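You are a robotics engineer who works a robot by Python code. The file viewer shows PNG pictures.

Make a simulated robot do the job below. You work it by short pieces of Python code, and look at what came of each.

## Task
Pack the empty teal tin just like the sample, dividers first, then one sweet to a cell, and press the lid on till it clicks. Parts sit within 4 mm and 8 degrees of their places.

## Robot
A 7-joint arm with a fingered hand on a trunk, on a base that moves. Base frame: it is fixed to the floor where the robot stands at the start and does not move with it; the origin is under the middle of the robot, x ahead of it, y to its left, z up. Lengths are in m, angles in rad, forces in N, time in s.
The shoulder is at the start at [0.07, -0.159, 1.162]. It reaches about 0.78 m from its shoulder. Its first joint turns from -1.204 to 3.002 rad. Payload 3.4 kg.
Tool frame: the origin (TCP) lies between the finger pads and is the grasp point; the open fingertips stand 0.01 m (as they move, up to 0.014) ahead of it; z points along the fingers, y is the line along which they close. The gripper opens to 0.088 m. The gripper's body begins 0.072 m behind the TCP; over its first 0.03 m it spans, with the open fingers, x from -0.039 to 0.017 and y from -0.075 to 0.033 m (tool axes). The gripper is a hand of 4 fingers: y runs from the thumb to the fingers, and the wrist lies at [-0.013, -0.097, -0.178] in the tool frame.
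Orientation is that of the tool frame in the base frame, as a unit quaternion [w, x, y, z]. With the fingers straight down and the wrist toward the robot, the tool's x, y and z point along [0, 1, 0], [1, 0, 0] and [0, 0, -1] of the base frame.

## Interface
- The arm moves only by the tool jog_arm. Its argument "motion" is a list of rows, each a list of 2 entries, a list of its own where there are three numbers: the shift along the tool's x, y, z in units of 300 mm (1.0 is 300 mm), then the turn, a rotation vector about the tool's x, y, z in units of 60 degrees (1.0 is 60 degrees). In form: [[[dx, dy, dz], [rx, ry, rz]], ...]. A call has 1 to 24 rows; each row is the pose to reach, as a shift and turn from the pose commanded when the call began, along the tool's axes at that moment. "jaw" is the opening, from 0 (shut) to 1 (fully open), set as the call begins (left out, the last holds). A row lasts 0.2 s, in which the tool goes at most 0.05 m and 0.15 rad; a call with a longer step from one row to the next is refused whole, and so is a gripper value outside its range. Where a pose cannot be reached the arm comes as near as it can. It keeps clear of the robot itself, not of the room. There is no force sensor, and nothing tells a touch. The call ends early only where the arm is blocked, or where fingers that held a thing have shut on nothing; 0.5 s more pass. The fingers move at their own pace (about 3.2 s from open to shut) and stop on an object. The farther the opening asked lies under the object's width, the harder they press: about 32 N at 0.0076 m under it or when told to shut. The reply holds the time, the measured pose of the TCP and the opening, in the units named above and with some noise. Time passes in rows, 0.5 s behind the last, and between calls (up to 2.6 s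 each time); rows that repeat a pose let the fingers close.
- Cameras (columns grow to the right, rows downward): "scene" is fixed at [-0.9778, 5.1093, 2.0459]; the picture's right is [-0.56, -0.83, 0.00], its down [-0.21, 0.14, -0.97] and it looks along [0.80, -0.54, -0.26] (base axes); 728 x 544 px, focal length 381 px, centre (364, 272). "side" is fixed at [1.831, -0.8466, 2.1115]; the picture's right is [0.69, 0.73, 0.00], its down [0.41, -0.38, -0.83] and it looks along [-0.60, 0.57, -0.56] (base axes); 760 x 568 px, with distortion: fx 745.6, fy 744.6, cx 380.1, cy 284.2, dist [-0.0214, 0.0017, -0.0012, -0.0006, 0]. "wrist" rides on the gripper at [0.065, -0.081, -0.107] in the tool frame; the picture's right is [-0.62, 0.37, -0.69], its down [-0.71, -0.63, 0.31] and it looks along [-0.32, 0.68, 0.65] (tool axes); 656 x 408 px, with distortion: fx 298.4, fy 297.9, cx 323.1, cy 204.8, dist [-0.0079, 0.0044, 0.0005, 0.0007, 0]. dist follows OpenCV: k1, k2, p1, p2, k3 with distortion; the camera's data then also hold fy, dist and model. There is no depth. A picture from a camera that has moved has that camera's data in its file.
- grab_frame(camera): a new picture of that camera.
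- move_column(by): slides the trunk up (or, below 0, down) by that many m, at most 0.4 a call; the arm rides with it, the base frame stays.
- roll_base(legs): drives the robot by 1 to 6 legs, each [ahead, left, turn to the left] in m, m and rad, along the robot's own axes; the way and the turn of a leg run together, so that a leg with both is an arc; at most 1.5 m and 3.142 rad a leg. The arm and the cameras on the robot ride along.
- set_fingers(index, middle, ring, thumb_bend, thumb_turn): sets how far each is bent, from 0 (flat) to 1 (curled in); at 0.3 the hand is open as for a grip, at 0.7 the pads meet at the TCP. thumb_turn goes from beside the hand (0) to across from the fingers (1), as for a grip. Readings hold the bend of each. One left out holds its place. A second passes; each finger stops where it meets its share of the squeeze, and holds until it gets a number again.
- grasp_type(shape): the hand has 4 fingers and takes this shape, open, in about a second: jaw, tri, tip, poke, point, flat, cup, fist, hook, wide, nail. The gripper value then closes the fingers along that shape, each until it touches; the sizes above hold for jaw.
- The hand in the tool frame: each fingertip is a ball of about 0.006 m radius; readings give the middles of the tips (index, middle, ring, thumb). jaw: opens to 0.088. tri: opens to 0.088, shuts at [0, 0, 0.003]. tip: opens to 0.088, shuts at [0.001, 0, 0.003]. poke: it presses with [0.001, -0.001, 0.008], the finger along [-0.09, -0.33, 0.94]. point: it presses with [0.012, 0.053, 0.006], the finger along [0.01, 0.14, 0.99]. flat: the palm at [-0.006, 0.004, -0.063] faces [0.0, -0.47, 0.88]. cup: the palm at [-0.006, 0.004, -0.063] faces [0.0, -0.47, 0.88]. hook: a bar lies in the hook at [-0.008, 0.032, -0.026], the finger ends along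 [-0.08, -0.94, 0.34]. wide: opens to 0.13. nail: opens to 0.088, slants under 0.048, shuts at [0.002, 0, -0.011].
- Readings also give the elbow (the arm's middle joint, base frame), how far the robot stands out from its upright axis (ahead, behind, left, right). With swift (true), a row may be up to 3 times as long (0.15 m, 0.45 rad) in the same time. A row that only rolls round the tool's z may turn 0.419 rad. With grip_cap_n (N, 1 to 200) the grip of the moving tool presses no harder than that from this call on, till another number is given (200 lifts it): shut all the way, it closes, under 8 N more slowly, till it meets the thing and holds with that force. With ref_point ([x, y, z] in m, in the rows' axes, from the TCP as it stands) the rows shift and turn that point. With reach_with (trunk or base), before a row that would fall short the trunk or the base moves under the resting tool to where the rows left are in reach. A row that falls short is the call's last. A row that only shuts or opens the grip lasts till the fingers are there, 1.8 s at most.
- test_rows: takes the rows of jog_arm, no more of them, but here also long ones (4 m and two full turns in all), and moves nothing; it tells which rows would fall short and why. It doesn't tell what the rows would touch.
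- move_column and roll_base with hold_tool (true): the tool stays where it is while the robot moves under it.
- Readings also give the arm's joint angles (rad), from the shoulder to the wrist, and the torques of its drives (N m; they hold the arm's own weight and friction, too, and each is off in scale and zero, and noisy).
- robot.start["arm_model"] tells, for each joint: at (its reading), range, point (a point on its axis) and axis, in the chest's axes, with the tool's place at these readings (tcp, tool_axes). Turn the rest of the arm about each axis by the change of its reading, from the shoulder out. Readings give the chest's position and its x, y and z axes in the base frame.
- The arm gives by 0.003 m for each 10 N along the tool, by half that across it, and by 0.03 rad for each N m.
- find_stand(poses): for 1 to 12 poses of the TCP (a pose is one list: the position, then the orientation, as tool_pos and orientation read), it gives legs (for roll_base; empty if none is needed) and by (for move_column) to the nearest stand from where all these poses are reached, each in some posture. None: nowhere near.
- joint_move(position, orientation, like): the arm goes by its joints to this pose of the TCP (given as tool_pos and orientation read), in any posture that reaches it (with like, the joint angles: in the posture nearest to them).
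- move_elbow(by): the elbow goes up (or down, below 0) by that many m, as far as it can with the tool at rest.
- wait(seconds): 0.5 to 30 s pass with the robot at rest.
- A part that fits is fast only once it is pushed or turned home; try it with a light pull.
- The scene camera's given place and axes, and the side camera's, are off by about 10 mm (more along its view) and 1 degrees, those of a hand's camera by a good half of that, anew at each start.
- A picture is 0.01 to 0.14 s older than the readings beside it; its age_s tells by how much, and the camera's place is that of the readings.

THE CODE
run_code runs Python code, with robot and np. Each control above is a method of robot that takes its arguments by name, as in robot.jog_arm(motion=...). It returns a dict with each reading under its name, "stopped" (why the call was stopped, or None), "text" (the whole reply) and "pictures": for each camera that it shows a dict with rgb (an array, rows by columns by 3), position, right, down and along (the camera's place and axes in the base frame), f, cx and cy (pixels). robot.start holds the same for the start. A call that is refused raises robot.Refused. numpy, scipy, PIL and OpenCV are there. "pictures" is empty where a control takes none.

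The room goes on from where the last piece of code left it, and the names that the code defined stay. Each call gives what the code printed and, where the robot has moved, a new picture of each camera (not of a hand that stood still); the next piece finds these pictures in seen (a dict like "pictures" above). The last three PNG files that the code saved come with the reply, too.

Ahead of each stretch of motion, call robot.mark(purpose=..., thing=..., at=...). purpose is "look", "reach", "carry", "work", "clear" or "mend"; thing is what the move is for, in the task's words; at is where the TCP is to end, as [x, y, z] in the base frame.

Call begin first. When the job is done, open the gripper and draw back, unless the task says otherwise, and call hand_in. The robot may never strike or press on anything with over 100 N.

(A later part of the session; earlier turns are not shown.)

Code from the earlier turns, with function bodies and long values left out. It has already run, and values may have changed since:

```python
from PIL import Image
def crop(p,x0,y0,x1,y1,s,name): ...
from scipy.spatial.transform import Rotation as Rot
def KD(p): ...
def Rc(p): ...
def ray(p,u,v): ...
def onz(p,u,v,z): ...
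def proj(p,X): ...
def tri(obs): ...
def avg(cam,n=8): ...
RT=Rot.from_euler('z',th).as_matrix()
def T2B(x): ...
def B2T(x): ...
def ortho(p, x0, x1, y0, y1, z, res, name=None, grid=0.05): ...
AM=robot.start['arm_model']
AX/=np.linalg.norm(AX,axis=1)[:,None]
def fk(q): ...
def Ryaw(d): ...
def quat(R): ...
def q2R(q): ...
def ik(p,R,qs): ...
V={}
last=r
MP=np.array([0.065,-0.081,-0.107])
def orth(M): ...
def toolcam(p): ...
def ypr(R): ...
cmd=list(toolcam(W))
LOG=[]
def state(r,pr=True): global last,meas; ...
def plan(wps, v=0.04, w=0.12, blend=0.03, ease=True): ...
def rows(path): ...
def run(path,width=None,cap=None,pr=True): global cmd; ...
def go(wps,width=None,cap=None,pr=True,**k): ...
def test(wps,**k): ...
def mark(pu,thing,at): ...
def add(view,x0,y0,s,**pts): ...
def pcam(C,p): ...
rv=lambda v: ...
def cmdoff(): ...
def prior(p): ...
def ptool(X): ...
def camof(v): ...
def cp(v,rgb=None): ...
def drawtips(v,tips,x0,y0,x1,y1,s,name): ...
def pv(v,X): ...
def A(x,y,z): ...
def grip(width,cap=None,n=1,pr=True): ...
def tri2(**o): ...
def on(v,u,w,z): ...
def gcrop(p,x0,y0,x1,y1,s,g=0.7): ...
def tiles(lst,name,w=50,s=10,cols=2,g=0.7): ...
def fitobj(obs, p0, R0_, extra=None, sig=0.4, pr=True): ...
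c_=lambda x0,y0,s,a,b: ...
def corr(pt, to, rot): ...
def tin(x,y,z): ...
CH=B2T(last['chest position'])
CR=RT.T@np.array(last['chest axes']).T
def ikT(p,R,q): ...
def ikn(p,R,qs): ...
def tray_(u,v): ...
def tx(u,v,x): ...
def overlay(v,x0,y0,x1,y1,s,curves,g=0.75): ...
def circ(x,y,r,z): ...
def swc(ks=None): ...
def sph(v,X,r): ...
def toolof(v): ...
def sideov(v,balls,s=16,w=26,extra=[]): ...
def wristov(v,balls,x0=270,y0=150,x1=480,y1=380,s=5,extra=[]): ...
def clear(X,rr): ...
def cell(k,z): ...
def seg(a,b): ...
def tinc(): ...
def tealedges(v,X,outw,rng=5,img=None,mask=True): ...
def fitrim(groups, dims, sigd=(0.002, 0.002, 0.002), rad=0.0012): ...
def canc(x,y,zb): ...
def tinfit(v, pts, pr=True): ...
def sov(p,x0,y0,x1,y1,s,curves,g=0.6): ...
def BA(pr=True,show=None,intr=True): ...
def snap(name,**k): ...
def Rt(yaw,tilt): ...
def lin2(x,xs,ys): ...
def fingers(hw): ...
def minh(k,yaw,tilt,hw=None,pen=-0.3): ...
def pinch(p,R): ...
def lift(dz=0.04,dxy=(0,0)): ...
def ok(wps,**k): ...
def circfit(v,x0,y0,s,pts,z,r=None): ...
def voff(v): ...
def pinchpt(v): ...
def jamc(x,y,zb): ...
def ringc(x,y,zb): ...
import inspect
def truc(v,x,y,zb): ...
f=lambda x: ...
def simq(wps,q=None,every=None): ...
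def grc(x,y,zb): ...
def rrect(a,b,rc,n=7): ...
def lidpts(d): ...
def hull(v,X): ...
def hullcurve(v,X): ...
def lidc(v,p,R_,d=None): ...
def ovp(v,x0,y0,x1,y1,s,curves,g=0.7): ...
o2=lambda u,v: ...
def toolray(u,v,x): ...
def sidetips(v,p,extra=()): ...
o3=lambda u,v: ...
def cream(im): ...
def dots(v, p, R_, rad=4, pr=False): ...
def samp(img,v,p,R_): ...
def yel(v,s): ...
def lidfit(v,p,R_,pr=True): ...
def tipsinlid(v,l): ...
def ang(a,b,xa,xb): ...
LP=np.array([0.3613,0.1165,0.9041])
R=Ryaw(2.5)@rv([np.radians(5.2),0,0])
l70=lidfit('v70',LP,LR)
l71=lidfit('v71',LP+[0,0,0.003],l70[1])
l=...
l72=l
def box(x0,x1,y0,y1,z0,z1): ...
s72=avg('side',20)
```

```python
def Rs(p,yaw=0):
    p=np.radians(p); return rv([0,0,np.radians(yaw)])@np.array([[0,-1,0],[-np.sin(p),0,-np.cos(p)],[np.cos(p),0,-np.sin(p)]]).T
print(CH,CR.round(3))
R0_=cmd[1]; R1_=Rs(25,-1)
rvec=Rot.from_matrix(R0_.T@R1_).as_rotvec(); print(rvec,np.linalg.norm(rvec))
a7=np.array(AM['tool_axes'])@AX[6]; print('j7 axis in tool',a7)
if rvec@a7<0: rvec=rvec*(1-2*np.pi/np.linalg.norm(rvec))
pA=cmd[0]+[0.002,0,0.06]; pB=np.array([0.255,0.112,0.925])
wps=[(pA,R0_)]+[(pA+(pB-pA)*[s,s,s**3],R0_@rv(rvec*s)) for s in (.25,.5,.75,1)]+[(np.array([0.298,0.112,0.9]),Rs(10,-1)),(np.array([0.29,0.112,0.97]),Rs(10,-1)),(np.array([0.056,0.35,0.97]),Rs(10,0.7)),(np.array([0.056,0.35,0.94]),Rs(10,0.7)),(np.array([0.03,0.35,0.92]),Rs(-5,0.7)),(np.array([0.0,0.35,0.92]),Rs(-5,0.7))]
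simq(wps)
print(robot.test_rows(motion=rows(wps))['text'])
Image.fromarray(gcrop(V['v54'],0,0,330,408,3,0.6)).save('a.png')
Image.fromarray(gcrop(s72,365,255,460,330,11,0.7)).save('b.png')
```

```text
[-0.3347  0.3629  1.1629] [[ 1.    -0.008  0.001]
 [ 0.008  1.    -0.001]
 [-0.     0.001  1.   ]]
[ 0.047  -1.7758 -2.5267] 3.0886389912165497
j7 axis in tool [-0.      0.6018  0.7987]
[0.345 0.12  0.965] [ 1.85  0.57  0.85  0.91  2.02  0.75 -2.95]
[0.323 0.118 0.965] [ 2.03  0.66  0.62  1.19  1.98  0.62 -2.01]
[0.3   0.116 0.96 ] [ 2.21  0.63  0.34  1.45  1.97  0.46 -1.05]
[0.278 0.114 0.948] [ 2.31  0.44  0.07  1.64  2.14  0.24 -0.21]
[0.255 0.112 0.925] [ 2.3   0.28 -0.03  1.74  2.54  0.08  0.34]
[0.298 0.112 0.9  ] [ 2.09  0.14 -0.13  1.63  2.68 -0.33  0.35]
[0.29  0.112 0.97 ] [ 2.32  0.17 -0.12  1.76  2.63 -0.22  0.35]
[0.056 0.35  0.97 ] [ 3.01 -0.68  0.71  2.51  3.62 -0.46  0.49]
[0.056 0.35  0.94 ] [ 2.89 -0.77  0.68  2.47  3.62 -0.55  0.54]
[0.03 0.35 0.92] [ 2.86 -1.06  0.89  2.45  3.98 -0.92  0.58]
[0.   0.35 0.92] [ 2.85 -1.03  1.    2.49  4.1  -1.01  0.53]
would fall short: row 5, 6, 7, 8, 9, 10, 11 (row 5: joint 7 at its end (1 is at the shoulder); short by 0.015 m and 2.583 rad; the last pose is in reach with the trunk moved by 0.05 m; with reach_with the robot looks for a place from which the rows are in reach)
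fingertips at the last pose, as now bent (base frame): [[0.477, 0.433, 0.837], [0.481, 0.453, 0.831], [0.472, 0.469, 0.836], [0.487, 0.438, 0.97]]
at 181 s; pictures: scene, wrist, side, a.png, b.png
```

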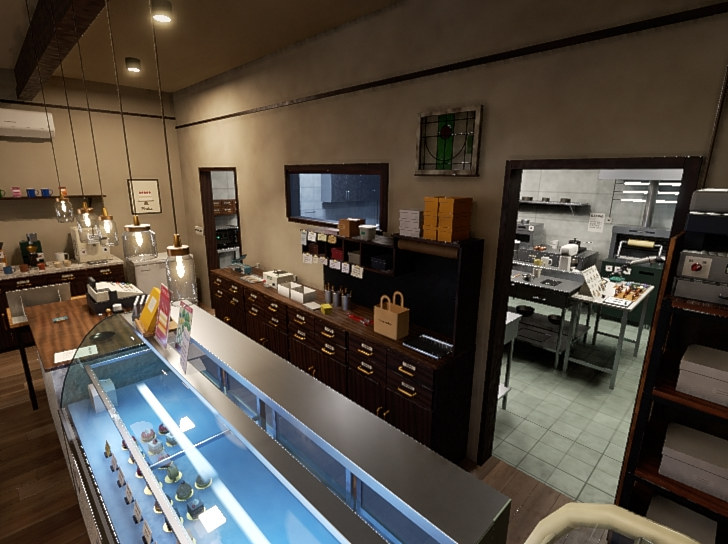

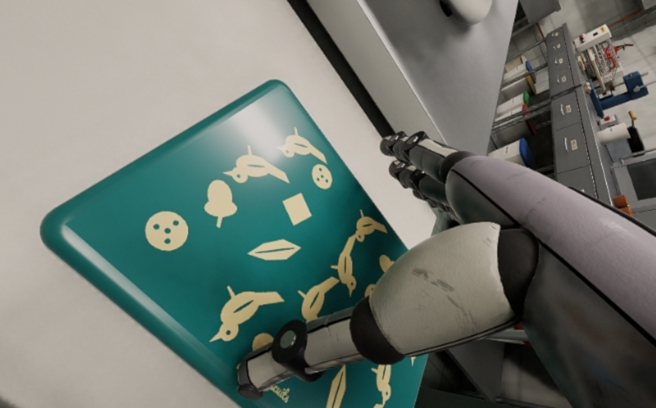

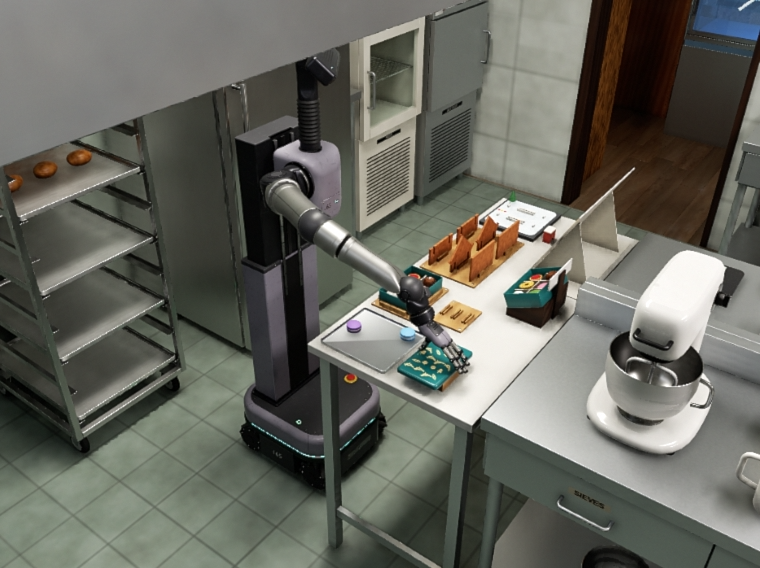

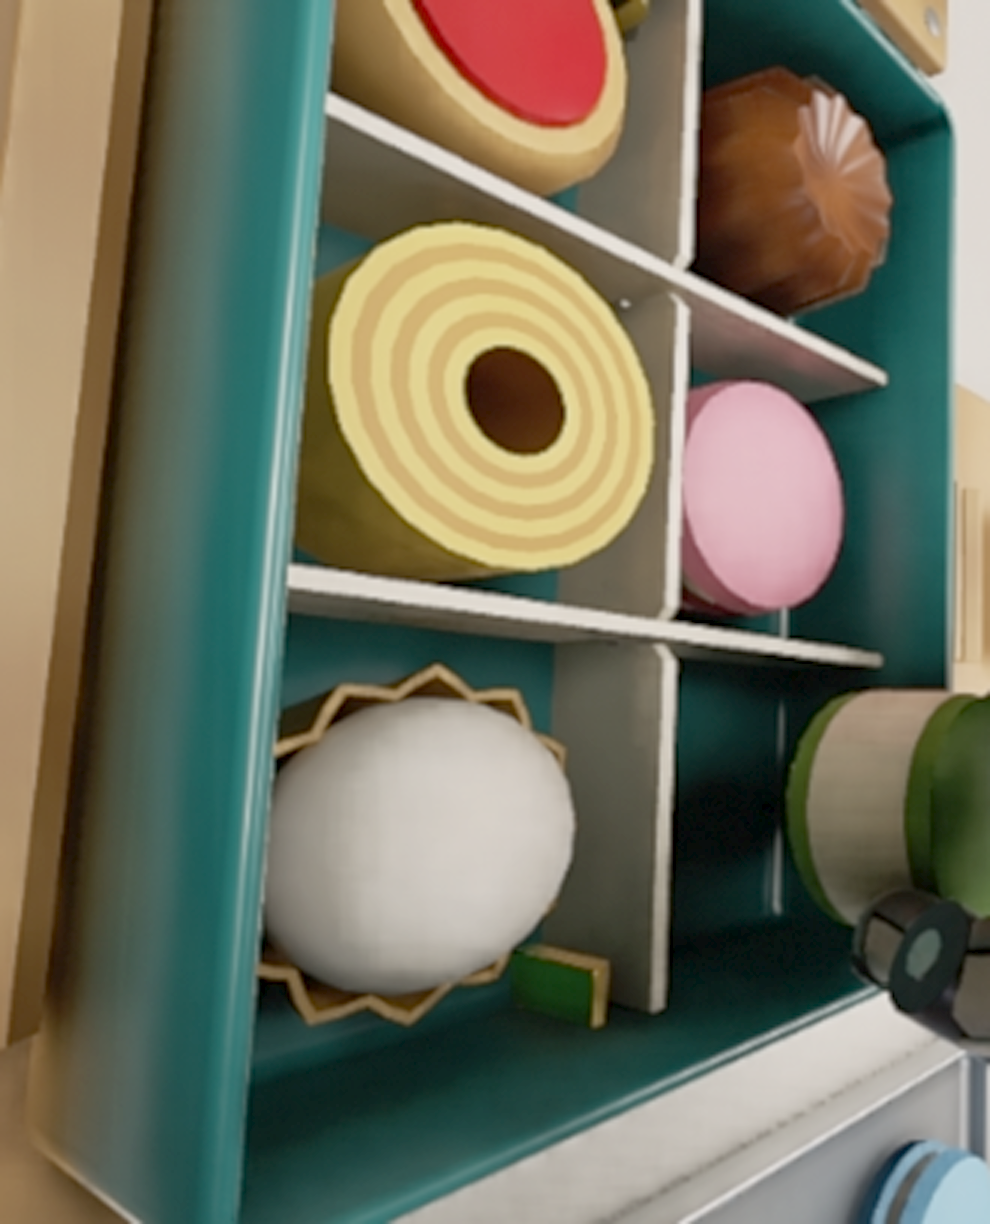

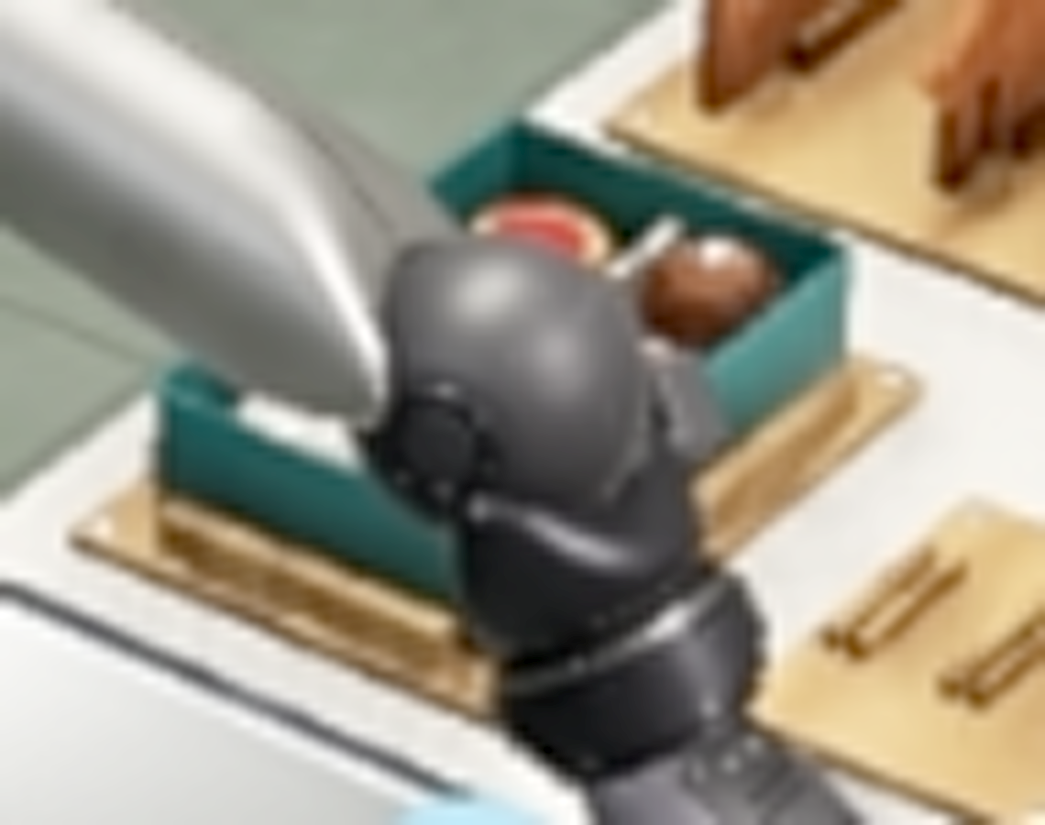

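```python
Image.fromarray(gcrop(s72,160,230,410,500,4,0.6)).save('a.png')
for uv in [(245,352),(197,328),(340,283),(355,270),(243,445),(320,485),(385,425)]: print(uv,on('S',*uv,0.0))
print('robot',B2T([0.1587,0.4026,0]))
CH0=CH.copy(); CH=CH0+[-0.10,0,0]
q=np.array([1.9,0.6,0.8,1.0,1.9,0.6,0.3])
for p_,R_ in [((0.25,0.112,0.97),Rs(20,-1)),((0.298,0.112,0.9),Rs(10,-1)),((0.29,0.112,0.97),Rs(5,-1)),((0.17,0.23,0.97),Rs(5,-1)),((0.056,0.35,0.97),Rs(10,.7)),((0.056,0.35,0.94),Rs(10,.7)),((0.03,0.35,0.92),Rs(-5,.7)),((0.0,0.35,0.92),Rs(-5,.7))]:
    q=ikn(p_,R_,q); print(p_,q.round(2),(CH+CR@fk(q)[2][3]).round(3))
CH=CH0
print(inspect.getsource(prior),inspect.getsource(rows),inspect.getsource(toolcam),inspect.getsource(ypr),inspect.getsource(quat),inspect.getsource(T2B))
```

```text
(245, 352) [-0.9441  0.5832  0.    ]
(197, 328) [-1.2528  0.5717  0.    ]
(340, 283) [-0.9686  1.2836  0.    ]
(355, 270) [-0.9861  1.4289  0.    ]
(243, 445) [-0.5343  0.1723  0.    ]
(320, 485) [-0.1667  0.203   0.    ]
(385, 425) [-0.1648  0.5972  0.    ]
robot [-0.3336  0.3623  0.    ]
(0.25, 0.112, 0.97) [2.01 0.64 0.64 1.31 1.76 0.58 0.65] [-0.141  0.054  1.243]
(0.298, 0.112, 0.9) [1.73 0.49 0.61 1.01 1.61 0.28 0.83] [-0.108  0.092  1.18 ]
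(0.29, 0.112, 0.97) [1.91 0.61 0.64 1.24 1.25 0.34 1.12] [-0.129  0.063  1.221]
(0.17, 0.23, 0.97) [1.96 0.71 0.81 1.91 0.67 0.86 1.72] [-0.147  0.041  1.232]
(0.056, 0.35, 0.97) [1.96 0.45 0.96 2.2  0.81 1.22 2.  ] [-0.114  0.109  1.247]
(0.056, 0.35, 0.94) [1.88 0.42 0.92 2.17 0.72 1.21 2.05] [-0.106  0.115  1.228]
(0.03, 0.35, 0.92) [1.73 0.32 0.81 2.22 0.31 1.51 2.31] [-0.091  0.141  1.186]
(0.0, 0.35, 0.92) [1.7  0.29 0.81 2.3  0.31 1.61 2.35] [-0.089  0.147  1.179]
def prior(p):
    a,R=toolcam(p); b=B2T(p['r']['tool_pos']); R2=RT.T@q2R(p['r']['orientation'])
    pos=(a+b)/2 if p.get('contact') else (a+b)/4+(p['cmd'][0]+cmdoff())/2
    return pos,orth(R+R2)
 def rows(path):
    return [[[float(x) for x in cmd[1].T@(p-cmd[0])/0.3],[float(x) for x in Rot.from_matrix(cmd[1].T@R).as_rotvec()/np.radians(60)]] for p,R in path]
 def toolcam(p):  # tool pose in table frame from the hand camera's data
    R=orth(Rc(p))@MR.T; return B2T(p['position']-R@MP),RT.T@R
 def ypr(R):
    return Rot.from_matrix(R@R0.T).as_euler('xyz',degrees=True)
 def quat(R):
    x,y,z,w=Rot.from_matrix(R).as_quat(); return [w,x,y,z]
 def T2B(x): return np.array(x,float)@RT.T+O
at 181 s; pictures: a.png
```

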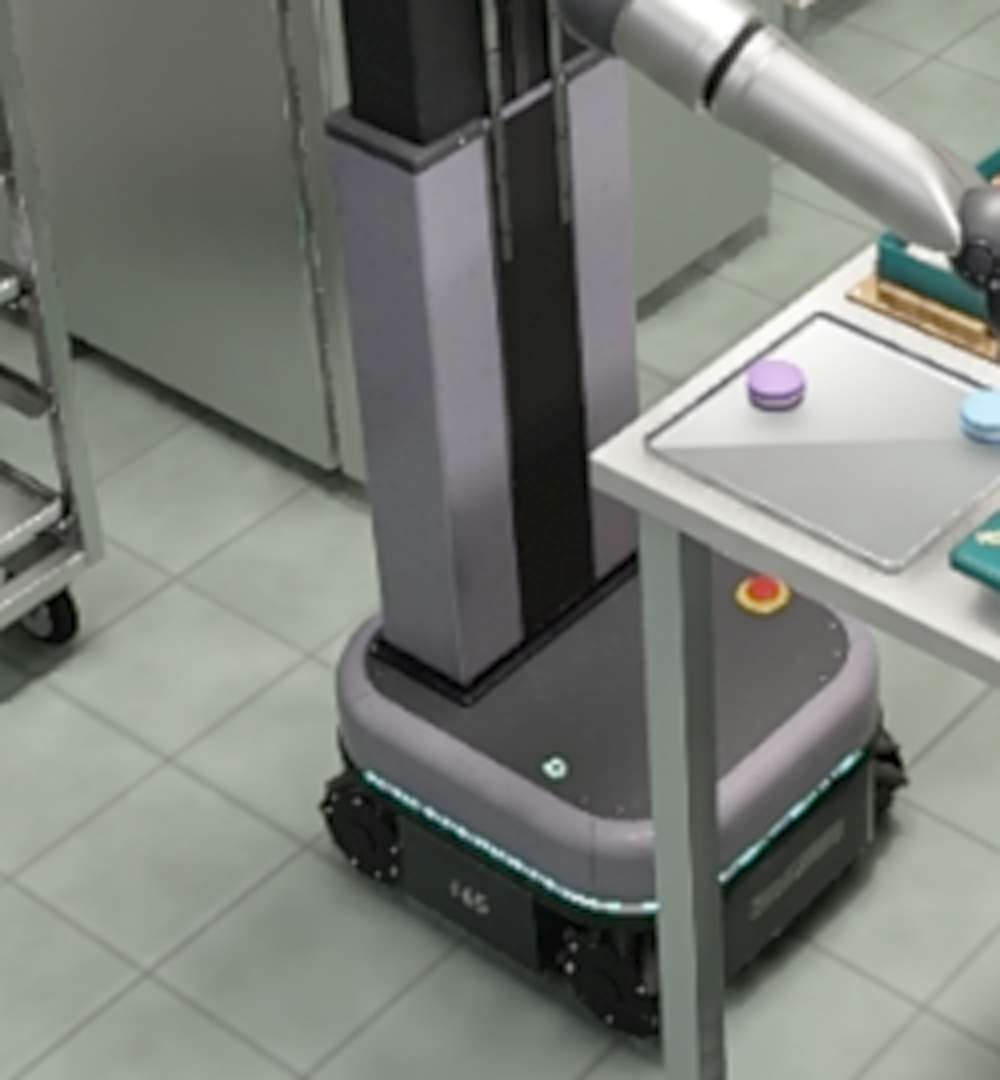

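```python
print(on('S',320,306,0.),on('S',352,288,0.))
assert max(on('S',320,306,0.)[0],on('S',352,288,0.)[0])<-0.72
mark('mend','lid',[0.25,0.112,0.97])
R=cmd[1]; p0=cmd[0].copy()
run([(p0+[0.002,0,0.003],R),(p0+[0.003,0,0.012],R),(p0+[0.002,0,0.03],R),(p0+[-0.002,0,0.055],R),(p0+[-0.008,0,0.075],R),(p0+[-0.012,0,0.083],R)],pr=False)
state(robot.grasp_type(shape='jaw'))
snap('v73'); l73=lidfit('v73',l72[0],rv([0,0,-0.016]))
```

```text
[-0.9145  1.0644  0.    ] [-0.8906  1.2855  0.    ]
t 184.1 stopped None cmd [0.3312 0.12   0.9885] [-0.   5.2  2.5] | cam [0.3325 0.1195 0.9901] [0.1  5.37 2.68] | read [0.3327 0.118  0.9877] w 0.083
  tips [[0.0056, 0.0528, 0.0011], [-0.0086, 0.0542, 0.0026], [-0.0247, 0.0532, -0.0015], [0.0026, -0.0499, 0.0014]] bend [0.29, 0.27, 0.27, 0.32, 1.0]
  q [1.969, 0.609, 0.785, 1.033, 2.014, 0.763, -2.892] tau [13.07, -2.13, 4.31, -3.09, 0.0, -0.37, 0.02] trunk [-0.785, 0.055]
v73 lid [0.343  0.1157 0.9031] [-0.09 -0.1  -0.89] rms 0.36 | in tool [-4.02 18.69 83.69] [-0.05 -5.43 -3.53]
at 184 s; pictures: scene, wrist, side
```

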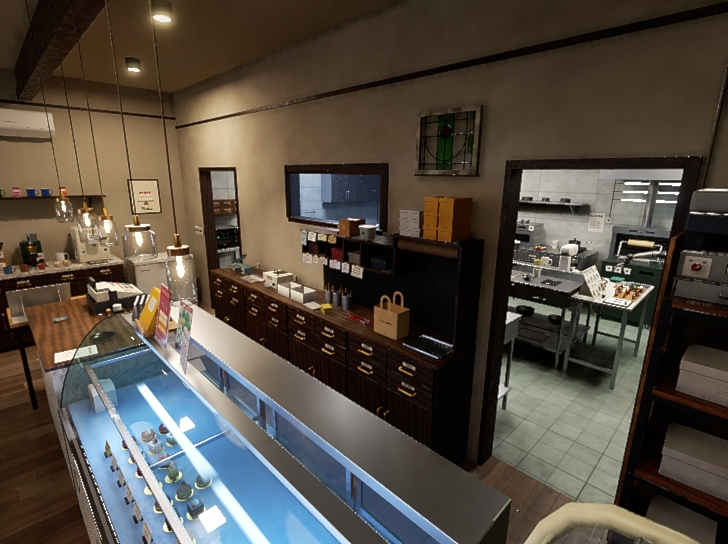

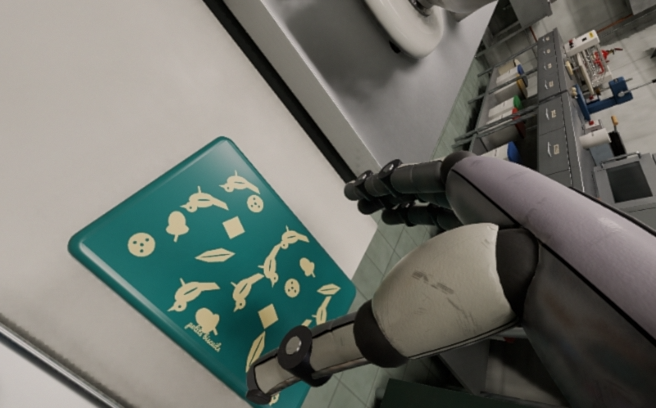

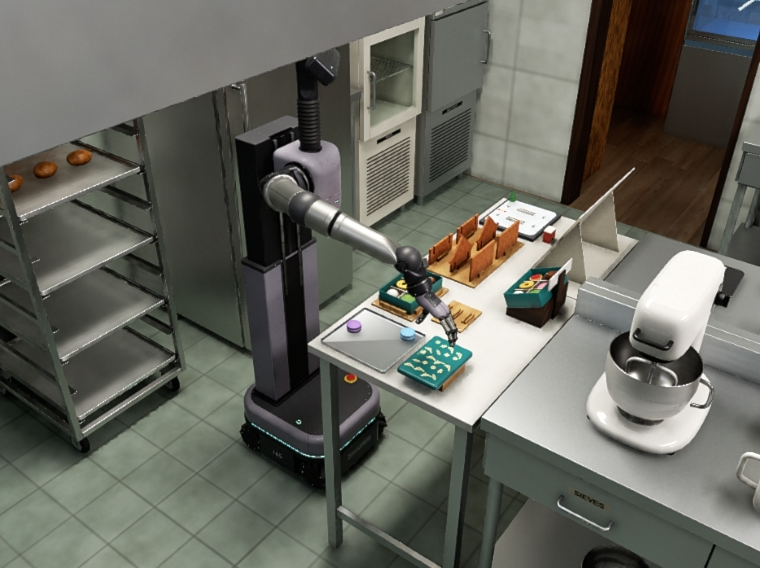

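```python
b0=np.array(last['robot x, y, heading'])
r=robot.roll_base(legs=[[-0.09,0,0]]); print(r['stopped'],r['robot x, y, heading'])
b1=np.array(r['robot x, y, heading']); dR=rv([0,0,b1[2]-b0[2]]); c0=B2T([b0[0],b0[1],0]); c1=B2T([b1[0],b1[1],0])
cmd=[c1+dR@(cmd[0]-c0),dR@cmd[1]]; CH=c1+dR@(CH-c0); CR=dR@CR
state(r); print(CH,B2T(r['chest position']))
snap('v74'); l74=lidfit('v74',l73[0],l73[1])
pB=np.array([0.245,0.112,0.965]); RB=Rs(20,-1)
qs=np.array(last['joint angles'])
for seed in ([2.01,.64,.64,1.31,1.76,.58,.65],[1.6,.7,1.2,1.3,1.76,.7,.5],[1.3,.7,1.6,1.3,1.6,.8,.3]):
    q=ikn(pB,RB,np.array(seed)); print(q.round(2),(CH+CR@fk(q)[2][3]).round(3))
    print(np.array([np.r_[CH+CR@fk(qs+(q-qs)*s)[0],(CH+CR@(fk(qs+(q-qs)*s)[0]+fk(qs+(q-qs)*s)[1]@MP))[2]] for s in np.linspace(0,1,7)]).round(3).T)
    qq=q
    for p_,R_ in [((0.298,0.112,0.9),Rs(10,-1)),((0.29,0.112,0.97),Rs(5,-1)),((0.17,0.23,0.97),Rs(5,-1)),((0.056,0.35,0.94),Rs(10,.7)),((0.0,0.35,0.92),Rs(-5,.7))]:
        qq=ikn(p_,R_,qq); print('   ',qq.round(2),(CH+CR@fk(qq)[2][3]).round(3))
```

```text
None [0.0732, 0.3875, 0.183]
t 185.8 stopped None cmd [0.2456 0.1227 0.9885] [-0.    5.2   2.79] | cam [0.2463 0.12   0.9892] [0.19 5.3  2.71] | read [0.2458 0.1178 0.989 ] w 0.0791
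  tips [[0.0047, 0.0493, 0.0016], [-0.0083, 0.0496, 0.0031], [-0.0234, 0.0511, -0.0001], [0.0003, -0.0497, 0.0015]] bend [0.32, 0.3, 0.3, 0.35, 0.97]
  q [1.969, 0.609, 0.785, 1.033, 2.014, 0.763, -2.892] tau [12.64, -2.35, 4.24, -3.2, -0.01, -0.34, -0.01] trunk [-0.785, 0.055]
[-0.4215  0.3623  1.1629] [-0.4201  0.3609  1.1616]
v74 lid [0.3428 0.1167 0.9035] [-0.21  0.33 -0.89] rms 0.57 | in tool [ -8.59 104.13  75.45] [-0.17 -5.   -3.63]
[2.07 0.68 0.58 1.43 1.68 0.55 0.75] [-0.137  0.046  1.252]
[[0.246 0.248 0.254 0.261 0.263 0.258 0.245]
 [0.123 0.138 0.145 0.145 0.137 0.125 0.112]
 [0.991 0.986 0.985 0.984 0.982 0.976 0.965]
 [1.105 1.117 1.128 1.132 1.126 1.107 1.078]]
    [1.77 0.54 0.61 1.12 1.39 0.29 1.03] [-0.1    0.08   1.189]
    [1.93 0.67 0.66 1.33 1.12 0.38 1.21] [-0.124  0.05   1.223]
    [1.97 0.75 0.81 1.98 0.65 0.89 1.75] [-0.138  0.035  1.231]
    [1.86 0.44 0.94 2.21 0.7  1.26 2.06] [-0.092  0.112  1.223]
    [1.68 0.29 0.81 2.33 0.3  1.67 2.37] [-0.074  0.151  1.174]
[1.79 0.86 1.09 1.43 1.38 0.81 0.73] [-0.148  0.013  1.194]
[[0.246 0.243 0.246 0.252 0.255 0.254 0.245]
 [0.123 0.139 0.148 0.148 0.14  0.127 0.112]
 [0.991 0.978 0.972 0.969 0.968 0.967 0.965]
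 [1.105 1.11  1.116 1.118 1.112 1.099 1.078]]
    [1.55 0.69 1.09 1.12 1.18 0.5  0.86] [-0.117  0.05   1.146]
    [1.68 0.82 1.13 1.33 1.03 0.58 0.98] [-0.137  0.023  1.174]
    [1.67 0.88 1.19 1.98 0.61 1.04 1.51] [-0.149  0.01   1.172]
    [1.57 0.57 1.22 2.21 0.6  1.43 1.84] [-0.099  0.08   1.153]
    [1.43 0.47 1.02 2.33 0.13 1.73 2.08] [-0.093  0.104  1.111]
[1.48 0.91 1.56 1.43 1.19 1.   0.66] [-0.154  0.005  1.146]
[[0.246 0.239 0.239 0.244 0.249 0.251 0.245]
 [0.123 0.151 0.168 0.172 0.162 0.141 0.112]
 [0.991 0.969 0.957 0.953 0.953 0.958 0.965]
 [1.105 1.103 1.103 1.102 1.097 1.089 1.078]]
    [1.32 0.74 1.53 1.12 1.01 0.66 0.71] [-0.129  0.041  1.106]
    [1.4  0.86 1.57 1.33 0.92 0.73 0.81] [-0.146  0.016  1.129]
    [1.33 0.92 1.58 1.98 0.56 1.15 1.32] [-0.16   0.003  1.119]
    [1.25 0.63 1.53 2.21 0.47 1.57 1.61] [-0.118  0.068  1.085]
    [ 1.13  0.59  1.28  2.33 -0.05  1.74  1.81] [-0.128  0.077  1.05 ]
at 187 s; pictures: scene, wrist, side
```

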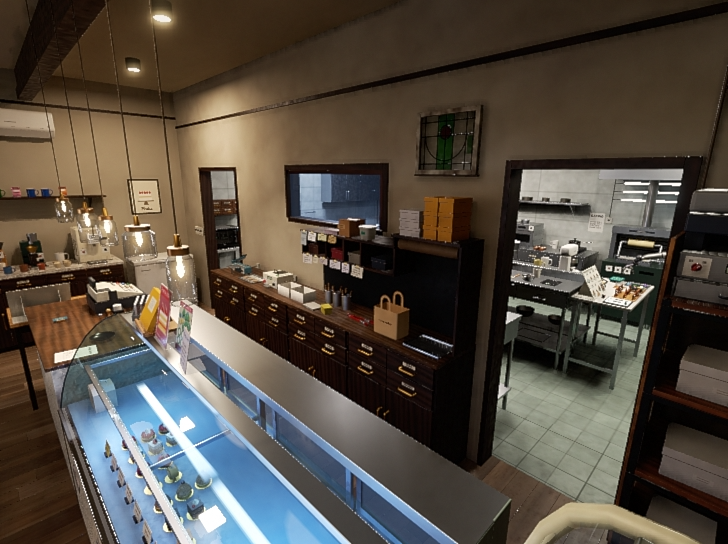

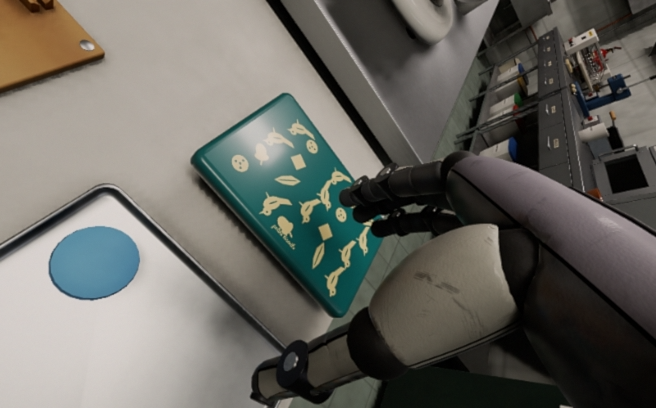

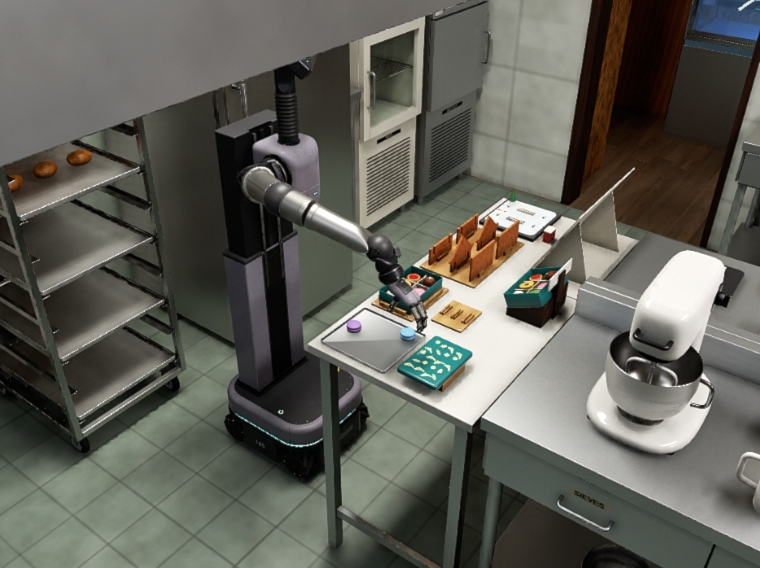

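```python
pB=np.array([0.243,0.112,0.98]); RB=Rs(20,-1)
q=ikn(pB,RB,np.array([1.79,0.86,1.09,1.43,1.38,0.81,0.73]))
r=robot.joint_move(position=[float(x) for x in T2B(pB)],orientation=[float(x) for x in quat(RT@RB)],like=[float(x) for x in q])
cmd=[pB.copy(),RB.copy()]; state(r)
snap('v75'); print(voff('v75'))
Image.fromarray(ovp('v75',0,0,656,408,2,lidc('v75',*l73))).save('a.png')
```

```text
t 192.9 stopped None cmd [0.243 0.112 0.98 ] [  0.  70. 179.] | cam [0.2429 0.112  0.9812] [  0.07  69.9  179.04] | read [0.2432 0.1123 0.9802] w 0.0791
  tips [[0.0047, 0.0493, 0.0016], [-0.0083, 0.0496, 0.0031], [-0.0234, 0.0511, -0.0001], [0.0003, -0.0497, 0.0015]] bend [0.32, 0.3, 0.3, 0.35, 0.97]
  q [1.85, 0.864, 1.059, 1.456, 1.4, 0.834, 0.74] tau [11.37, -1.84, 5.53, -1.74, -0.25, -0.15, 0.02] trunk [-0.785, 0.055]
[ 0.0002 -0.0002 -0.0001]
at 194 s; pictures: scene, wrist, side, a.png
```

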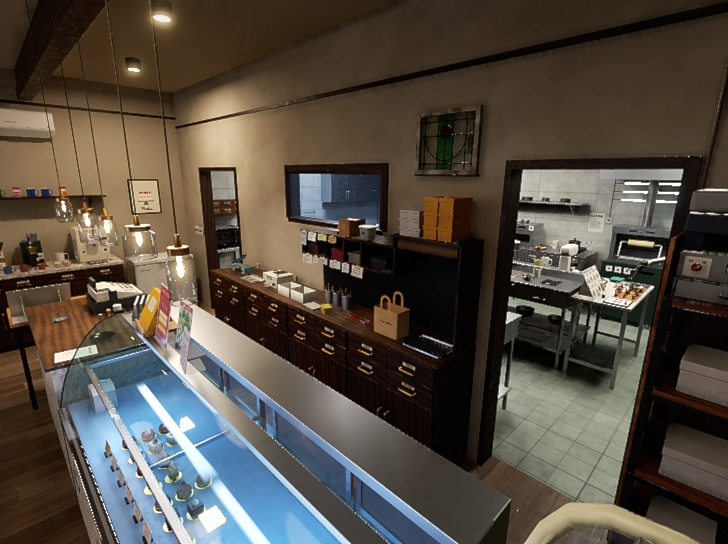

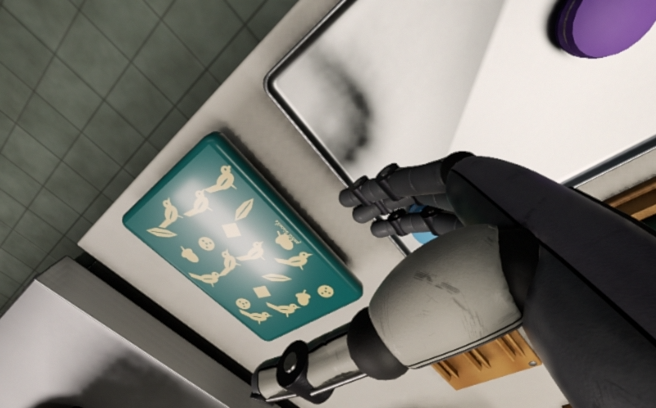

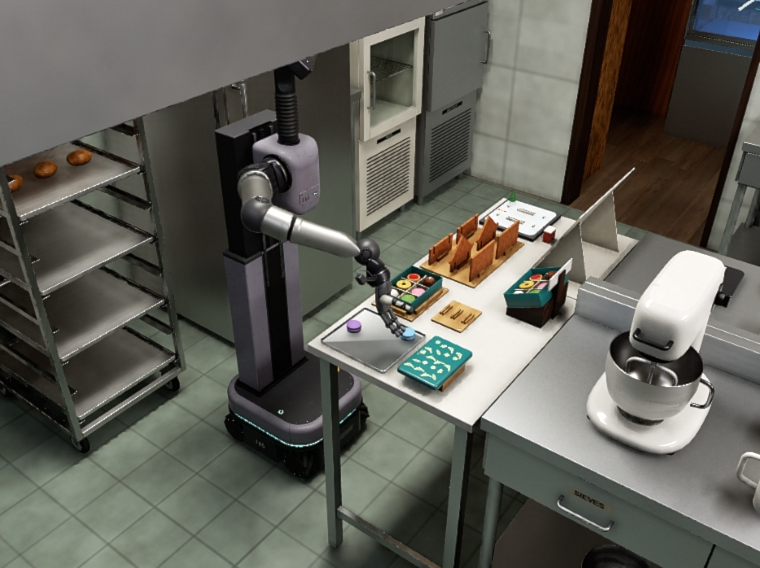

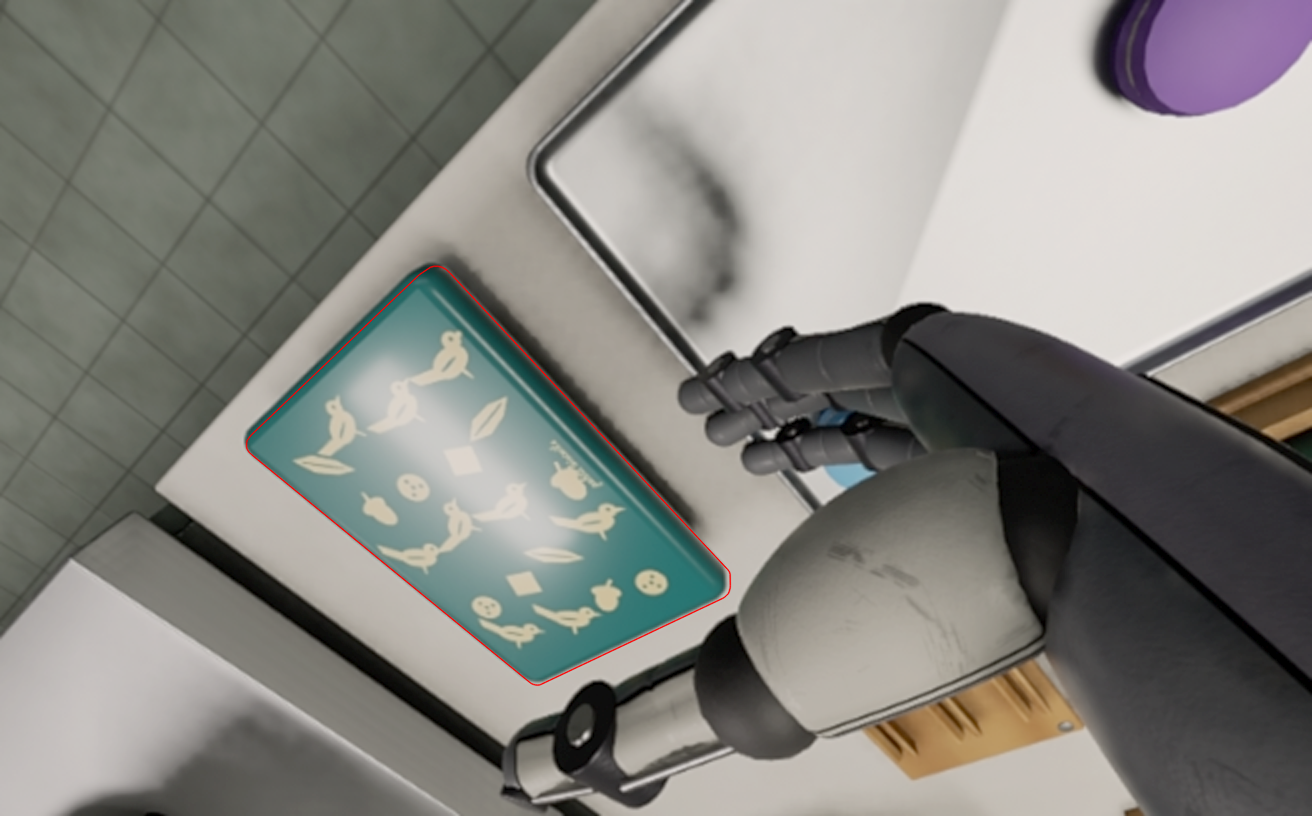

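```python
print([(l[0]['gripper_width'],l[0]['fingertips']) for l in LOG][1:8:2])
l75=lidfit('v75',*l73)
a=ortho(cp('v75'),0.2,0.42,0.0,0.24,0.875,0.00025,None,0.01); Image.fromarray(a).save('a.png')
b=ortho(cp('v53'),0.2,0.27,0.0,0.24,0.875,0.00025,None,0.01); c_2=ortho(cp('v74'),0.2,0.27,0.0,0.24,0.875,0.00025,None,0.01); d=ortho(cp('v47'),0.2,0.27,0.0,0.24,0.875,0.00025,None,0.01)
Image.fromarray(np.vstack([b,c_2,d])).save('b.png'); print([camof(v)[0] for v in ('v75','v53','v74','v47','v28')])
```

```text
[(0.0219, [[0.007, 0.0148, 0.0032], [-0.007, 0.0167, 0.0032], [-0.0209, -0.0065, -0.0472], [-0.0002, -0.0163, 0.0014]]), (0.0219, [[0.0068, 0.0167, 0.0027], [-0.007, 0.0167, 0.0032], [-0.0209, -0.0065, -0.0472], [-0.0002, -0.0163, 0.0014]]), (0.0001, [[0.0081, 0.0035, 0.0027], [-0.0083, 0.0028, 0.003], [-0.021, -0.0061, -0.049], [-0.0005, -0.0057, 0.0022]]), (0.0001, [[0.0071, 0.0032, 0.0029], [-0.0071, 0.0026, 0.0033], [-0.0206, -0.0039, -0.0553], [0.0012, -0.0061, 0.0017]])]
v75 lid [0.3428 0.1147 0.9034] [ 0.17  0.27 -0.76] rms 0.68 | in tool [ -4.78  37.73 119.66] [ 103.44   -0.46 -147.11]
[array([0.1742, 0.0468, 1.0861]), array([0.1635, 0.1657, 0.9603]), array([0.1759, 0.1832, 1.0953]), array([0.1601, 0.2978, 0.9508]), array([0.1138, 0.152 , 1.0241])]
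at 194 s; pictures: a.png, b.png
```

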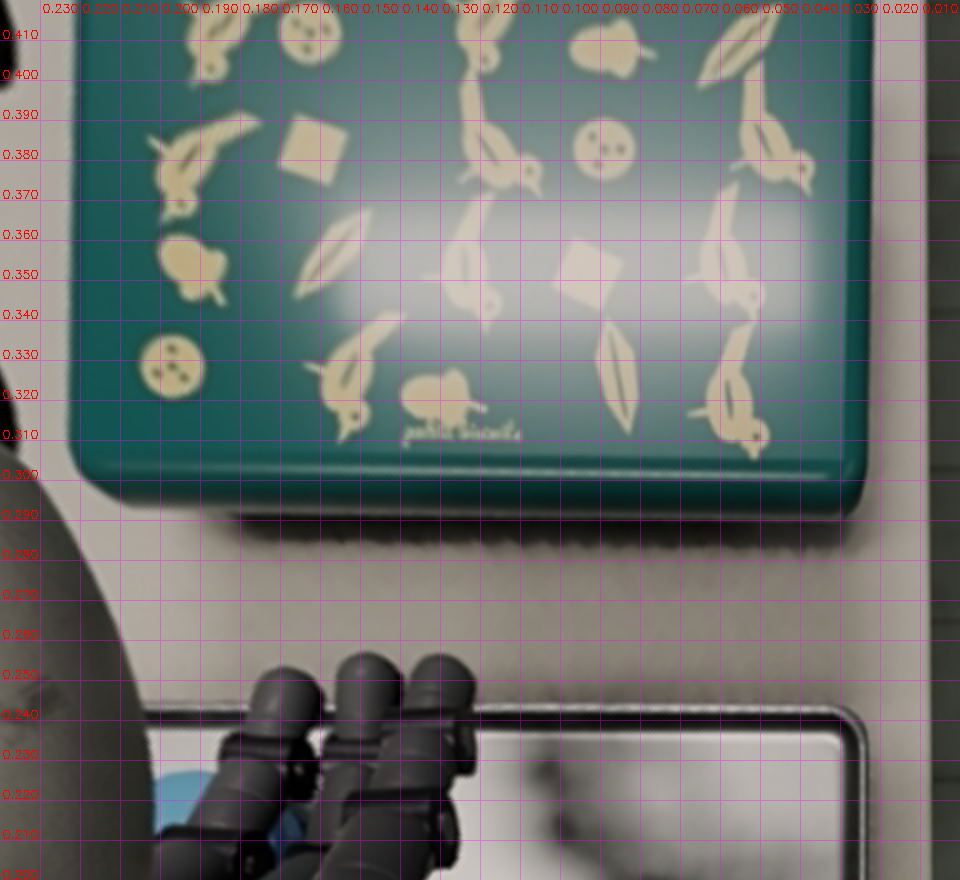

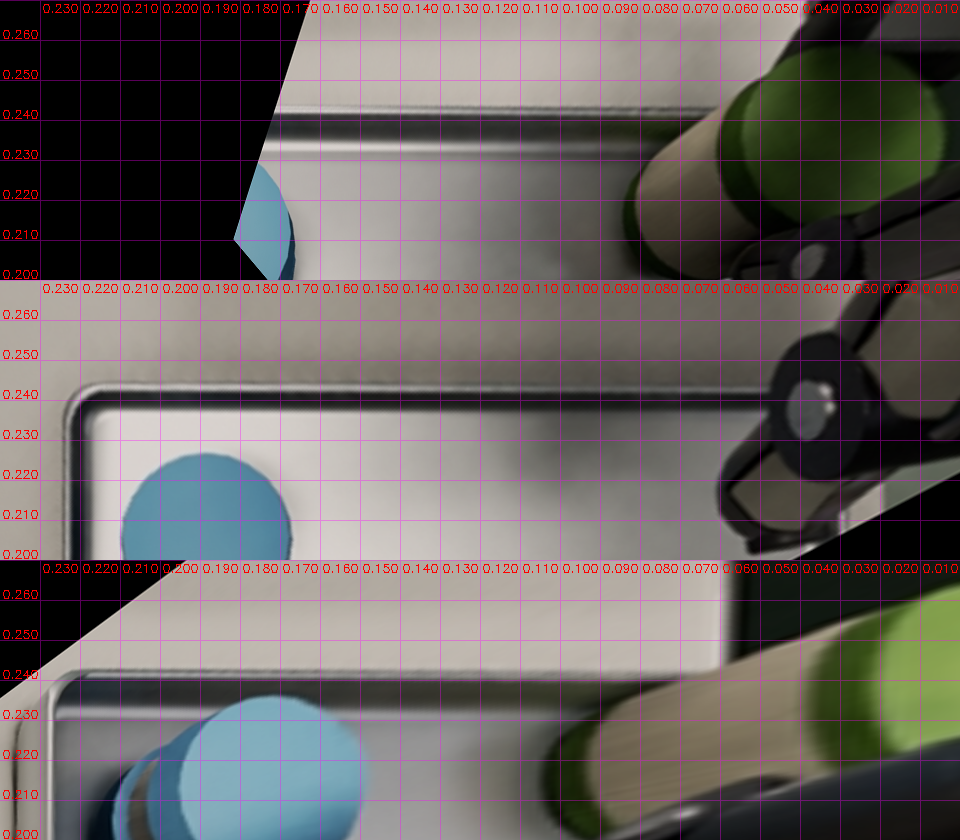

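```python
LP=np.array([0.3429,0.1150,0.9034]); LR=rv([0,0,np.radians(-0.9)])
FT=np.array([0,0.019,0.003])
def ftip(x,z,p,y=0.1157): Rr=Rs(p,-0.9); return (np.array([x,y,z])-Rr@FT-np.array([0,-0.0004,-0.0006]),Rr)
mark('mend','lid',ftip(0.300,0.8825,16)[0])
w1=[ftip(0.252,0.92,26),ftip(0.264,0.8885,28)]; w2=[ftip(0.277,0.8825,25),ftip(0.300,0.8825,16)]
ok(w1+w2+[ftip(0.30,0.95,5),(np.array([0.056,0.354,0.97]),Rs(5,0.7)),(np.array([0.056,0.354,0.94]),Rs(12,0.7)),(np.array([0.01,0.354,0.92]),Rs(-5,0.7))],v=0.045)
state(robot.grasp_type(shape='tri'),False)
go([ftip(0.243,0.955,22)]+w1,v=0.012,w=0.05,width=0.026,cap=25)
snap('v76'); print(voff('v76')); l76=lidfit('v76',LP,LR); tipsinlid('v76',l76)
Image.fromarray(ovp('v76',0,0,656,408,2,lidc('v76',LP,LR))).save('a.png')
Image.fromarray(gcrop(avg('side',10),370,305,480,400,10,0.7)).save('b.png')
```

```text
t 197.5 stopped None cmd [0.2703 0.116  0.9073] [  0.   62.  179.1] | cam [0.2686 0.1161 0.9083] [ -0.24  61.88 178.78] | read [0.2688 0.1174 0.9071] w 0.0264
  tips [[0.0078, 0.0177, 0.0029], [-0.0073, 0.0181, 0.0025], [-0.0211, -0.0047, -0.0459], [0.0002, -0.0198, 0.0023]] bend [0.59, 0.59, 0.95, 0.58, 1.0]
  q [1.651, 0.658, 1.096, 1.087, 1.614, 0.834, 0.511] tau [12.57, -0.97, 4.82, -2.04, -0.1, -0.29, -0.03] trunk [-0.785, 0.055]
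[-0.0007  0.0001 -0.0003]
v76 lid [0.3431 0.1144 0.9028] [-0.05  0.15 -0.85] rms 0.7 | in tool [  0.39 -30.91  66.82] [  92.72    0.11 -154.07]
[[ -79.3   -7.2  -13. ]
 [ -79.8    7.9  -13.2]
 [-111.8   21.6   29.7]
 [ -62.2    0.3   20.4]]
at 197 s; pictures: scene, wrist, side, a.png, b.png
```

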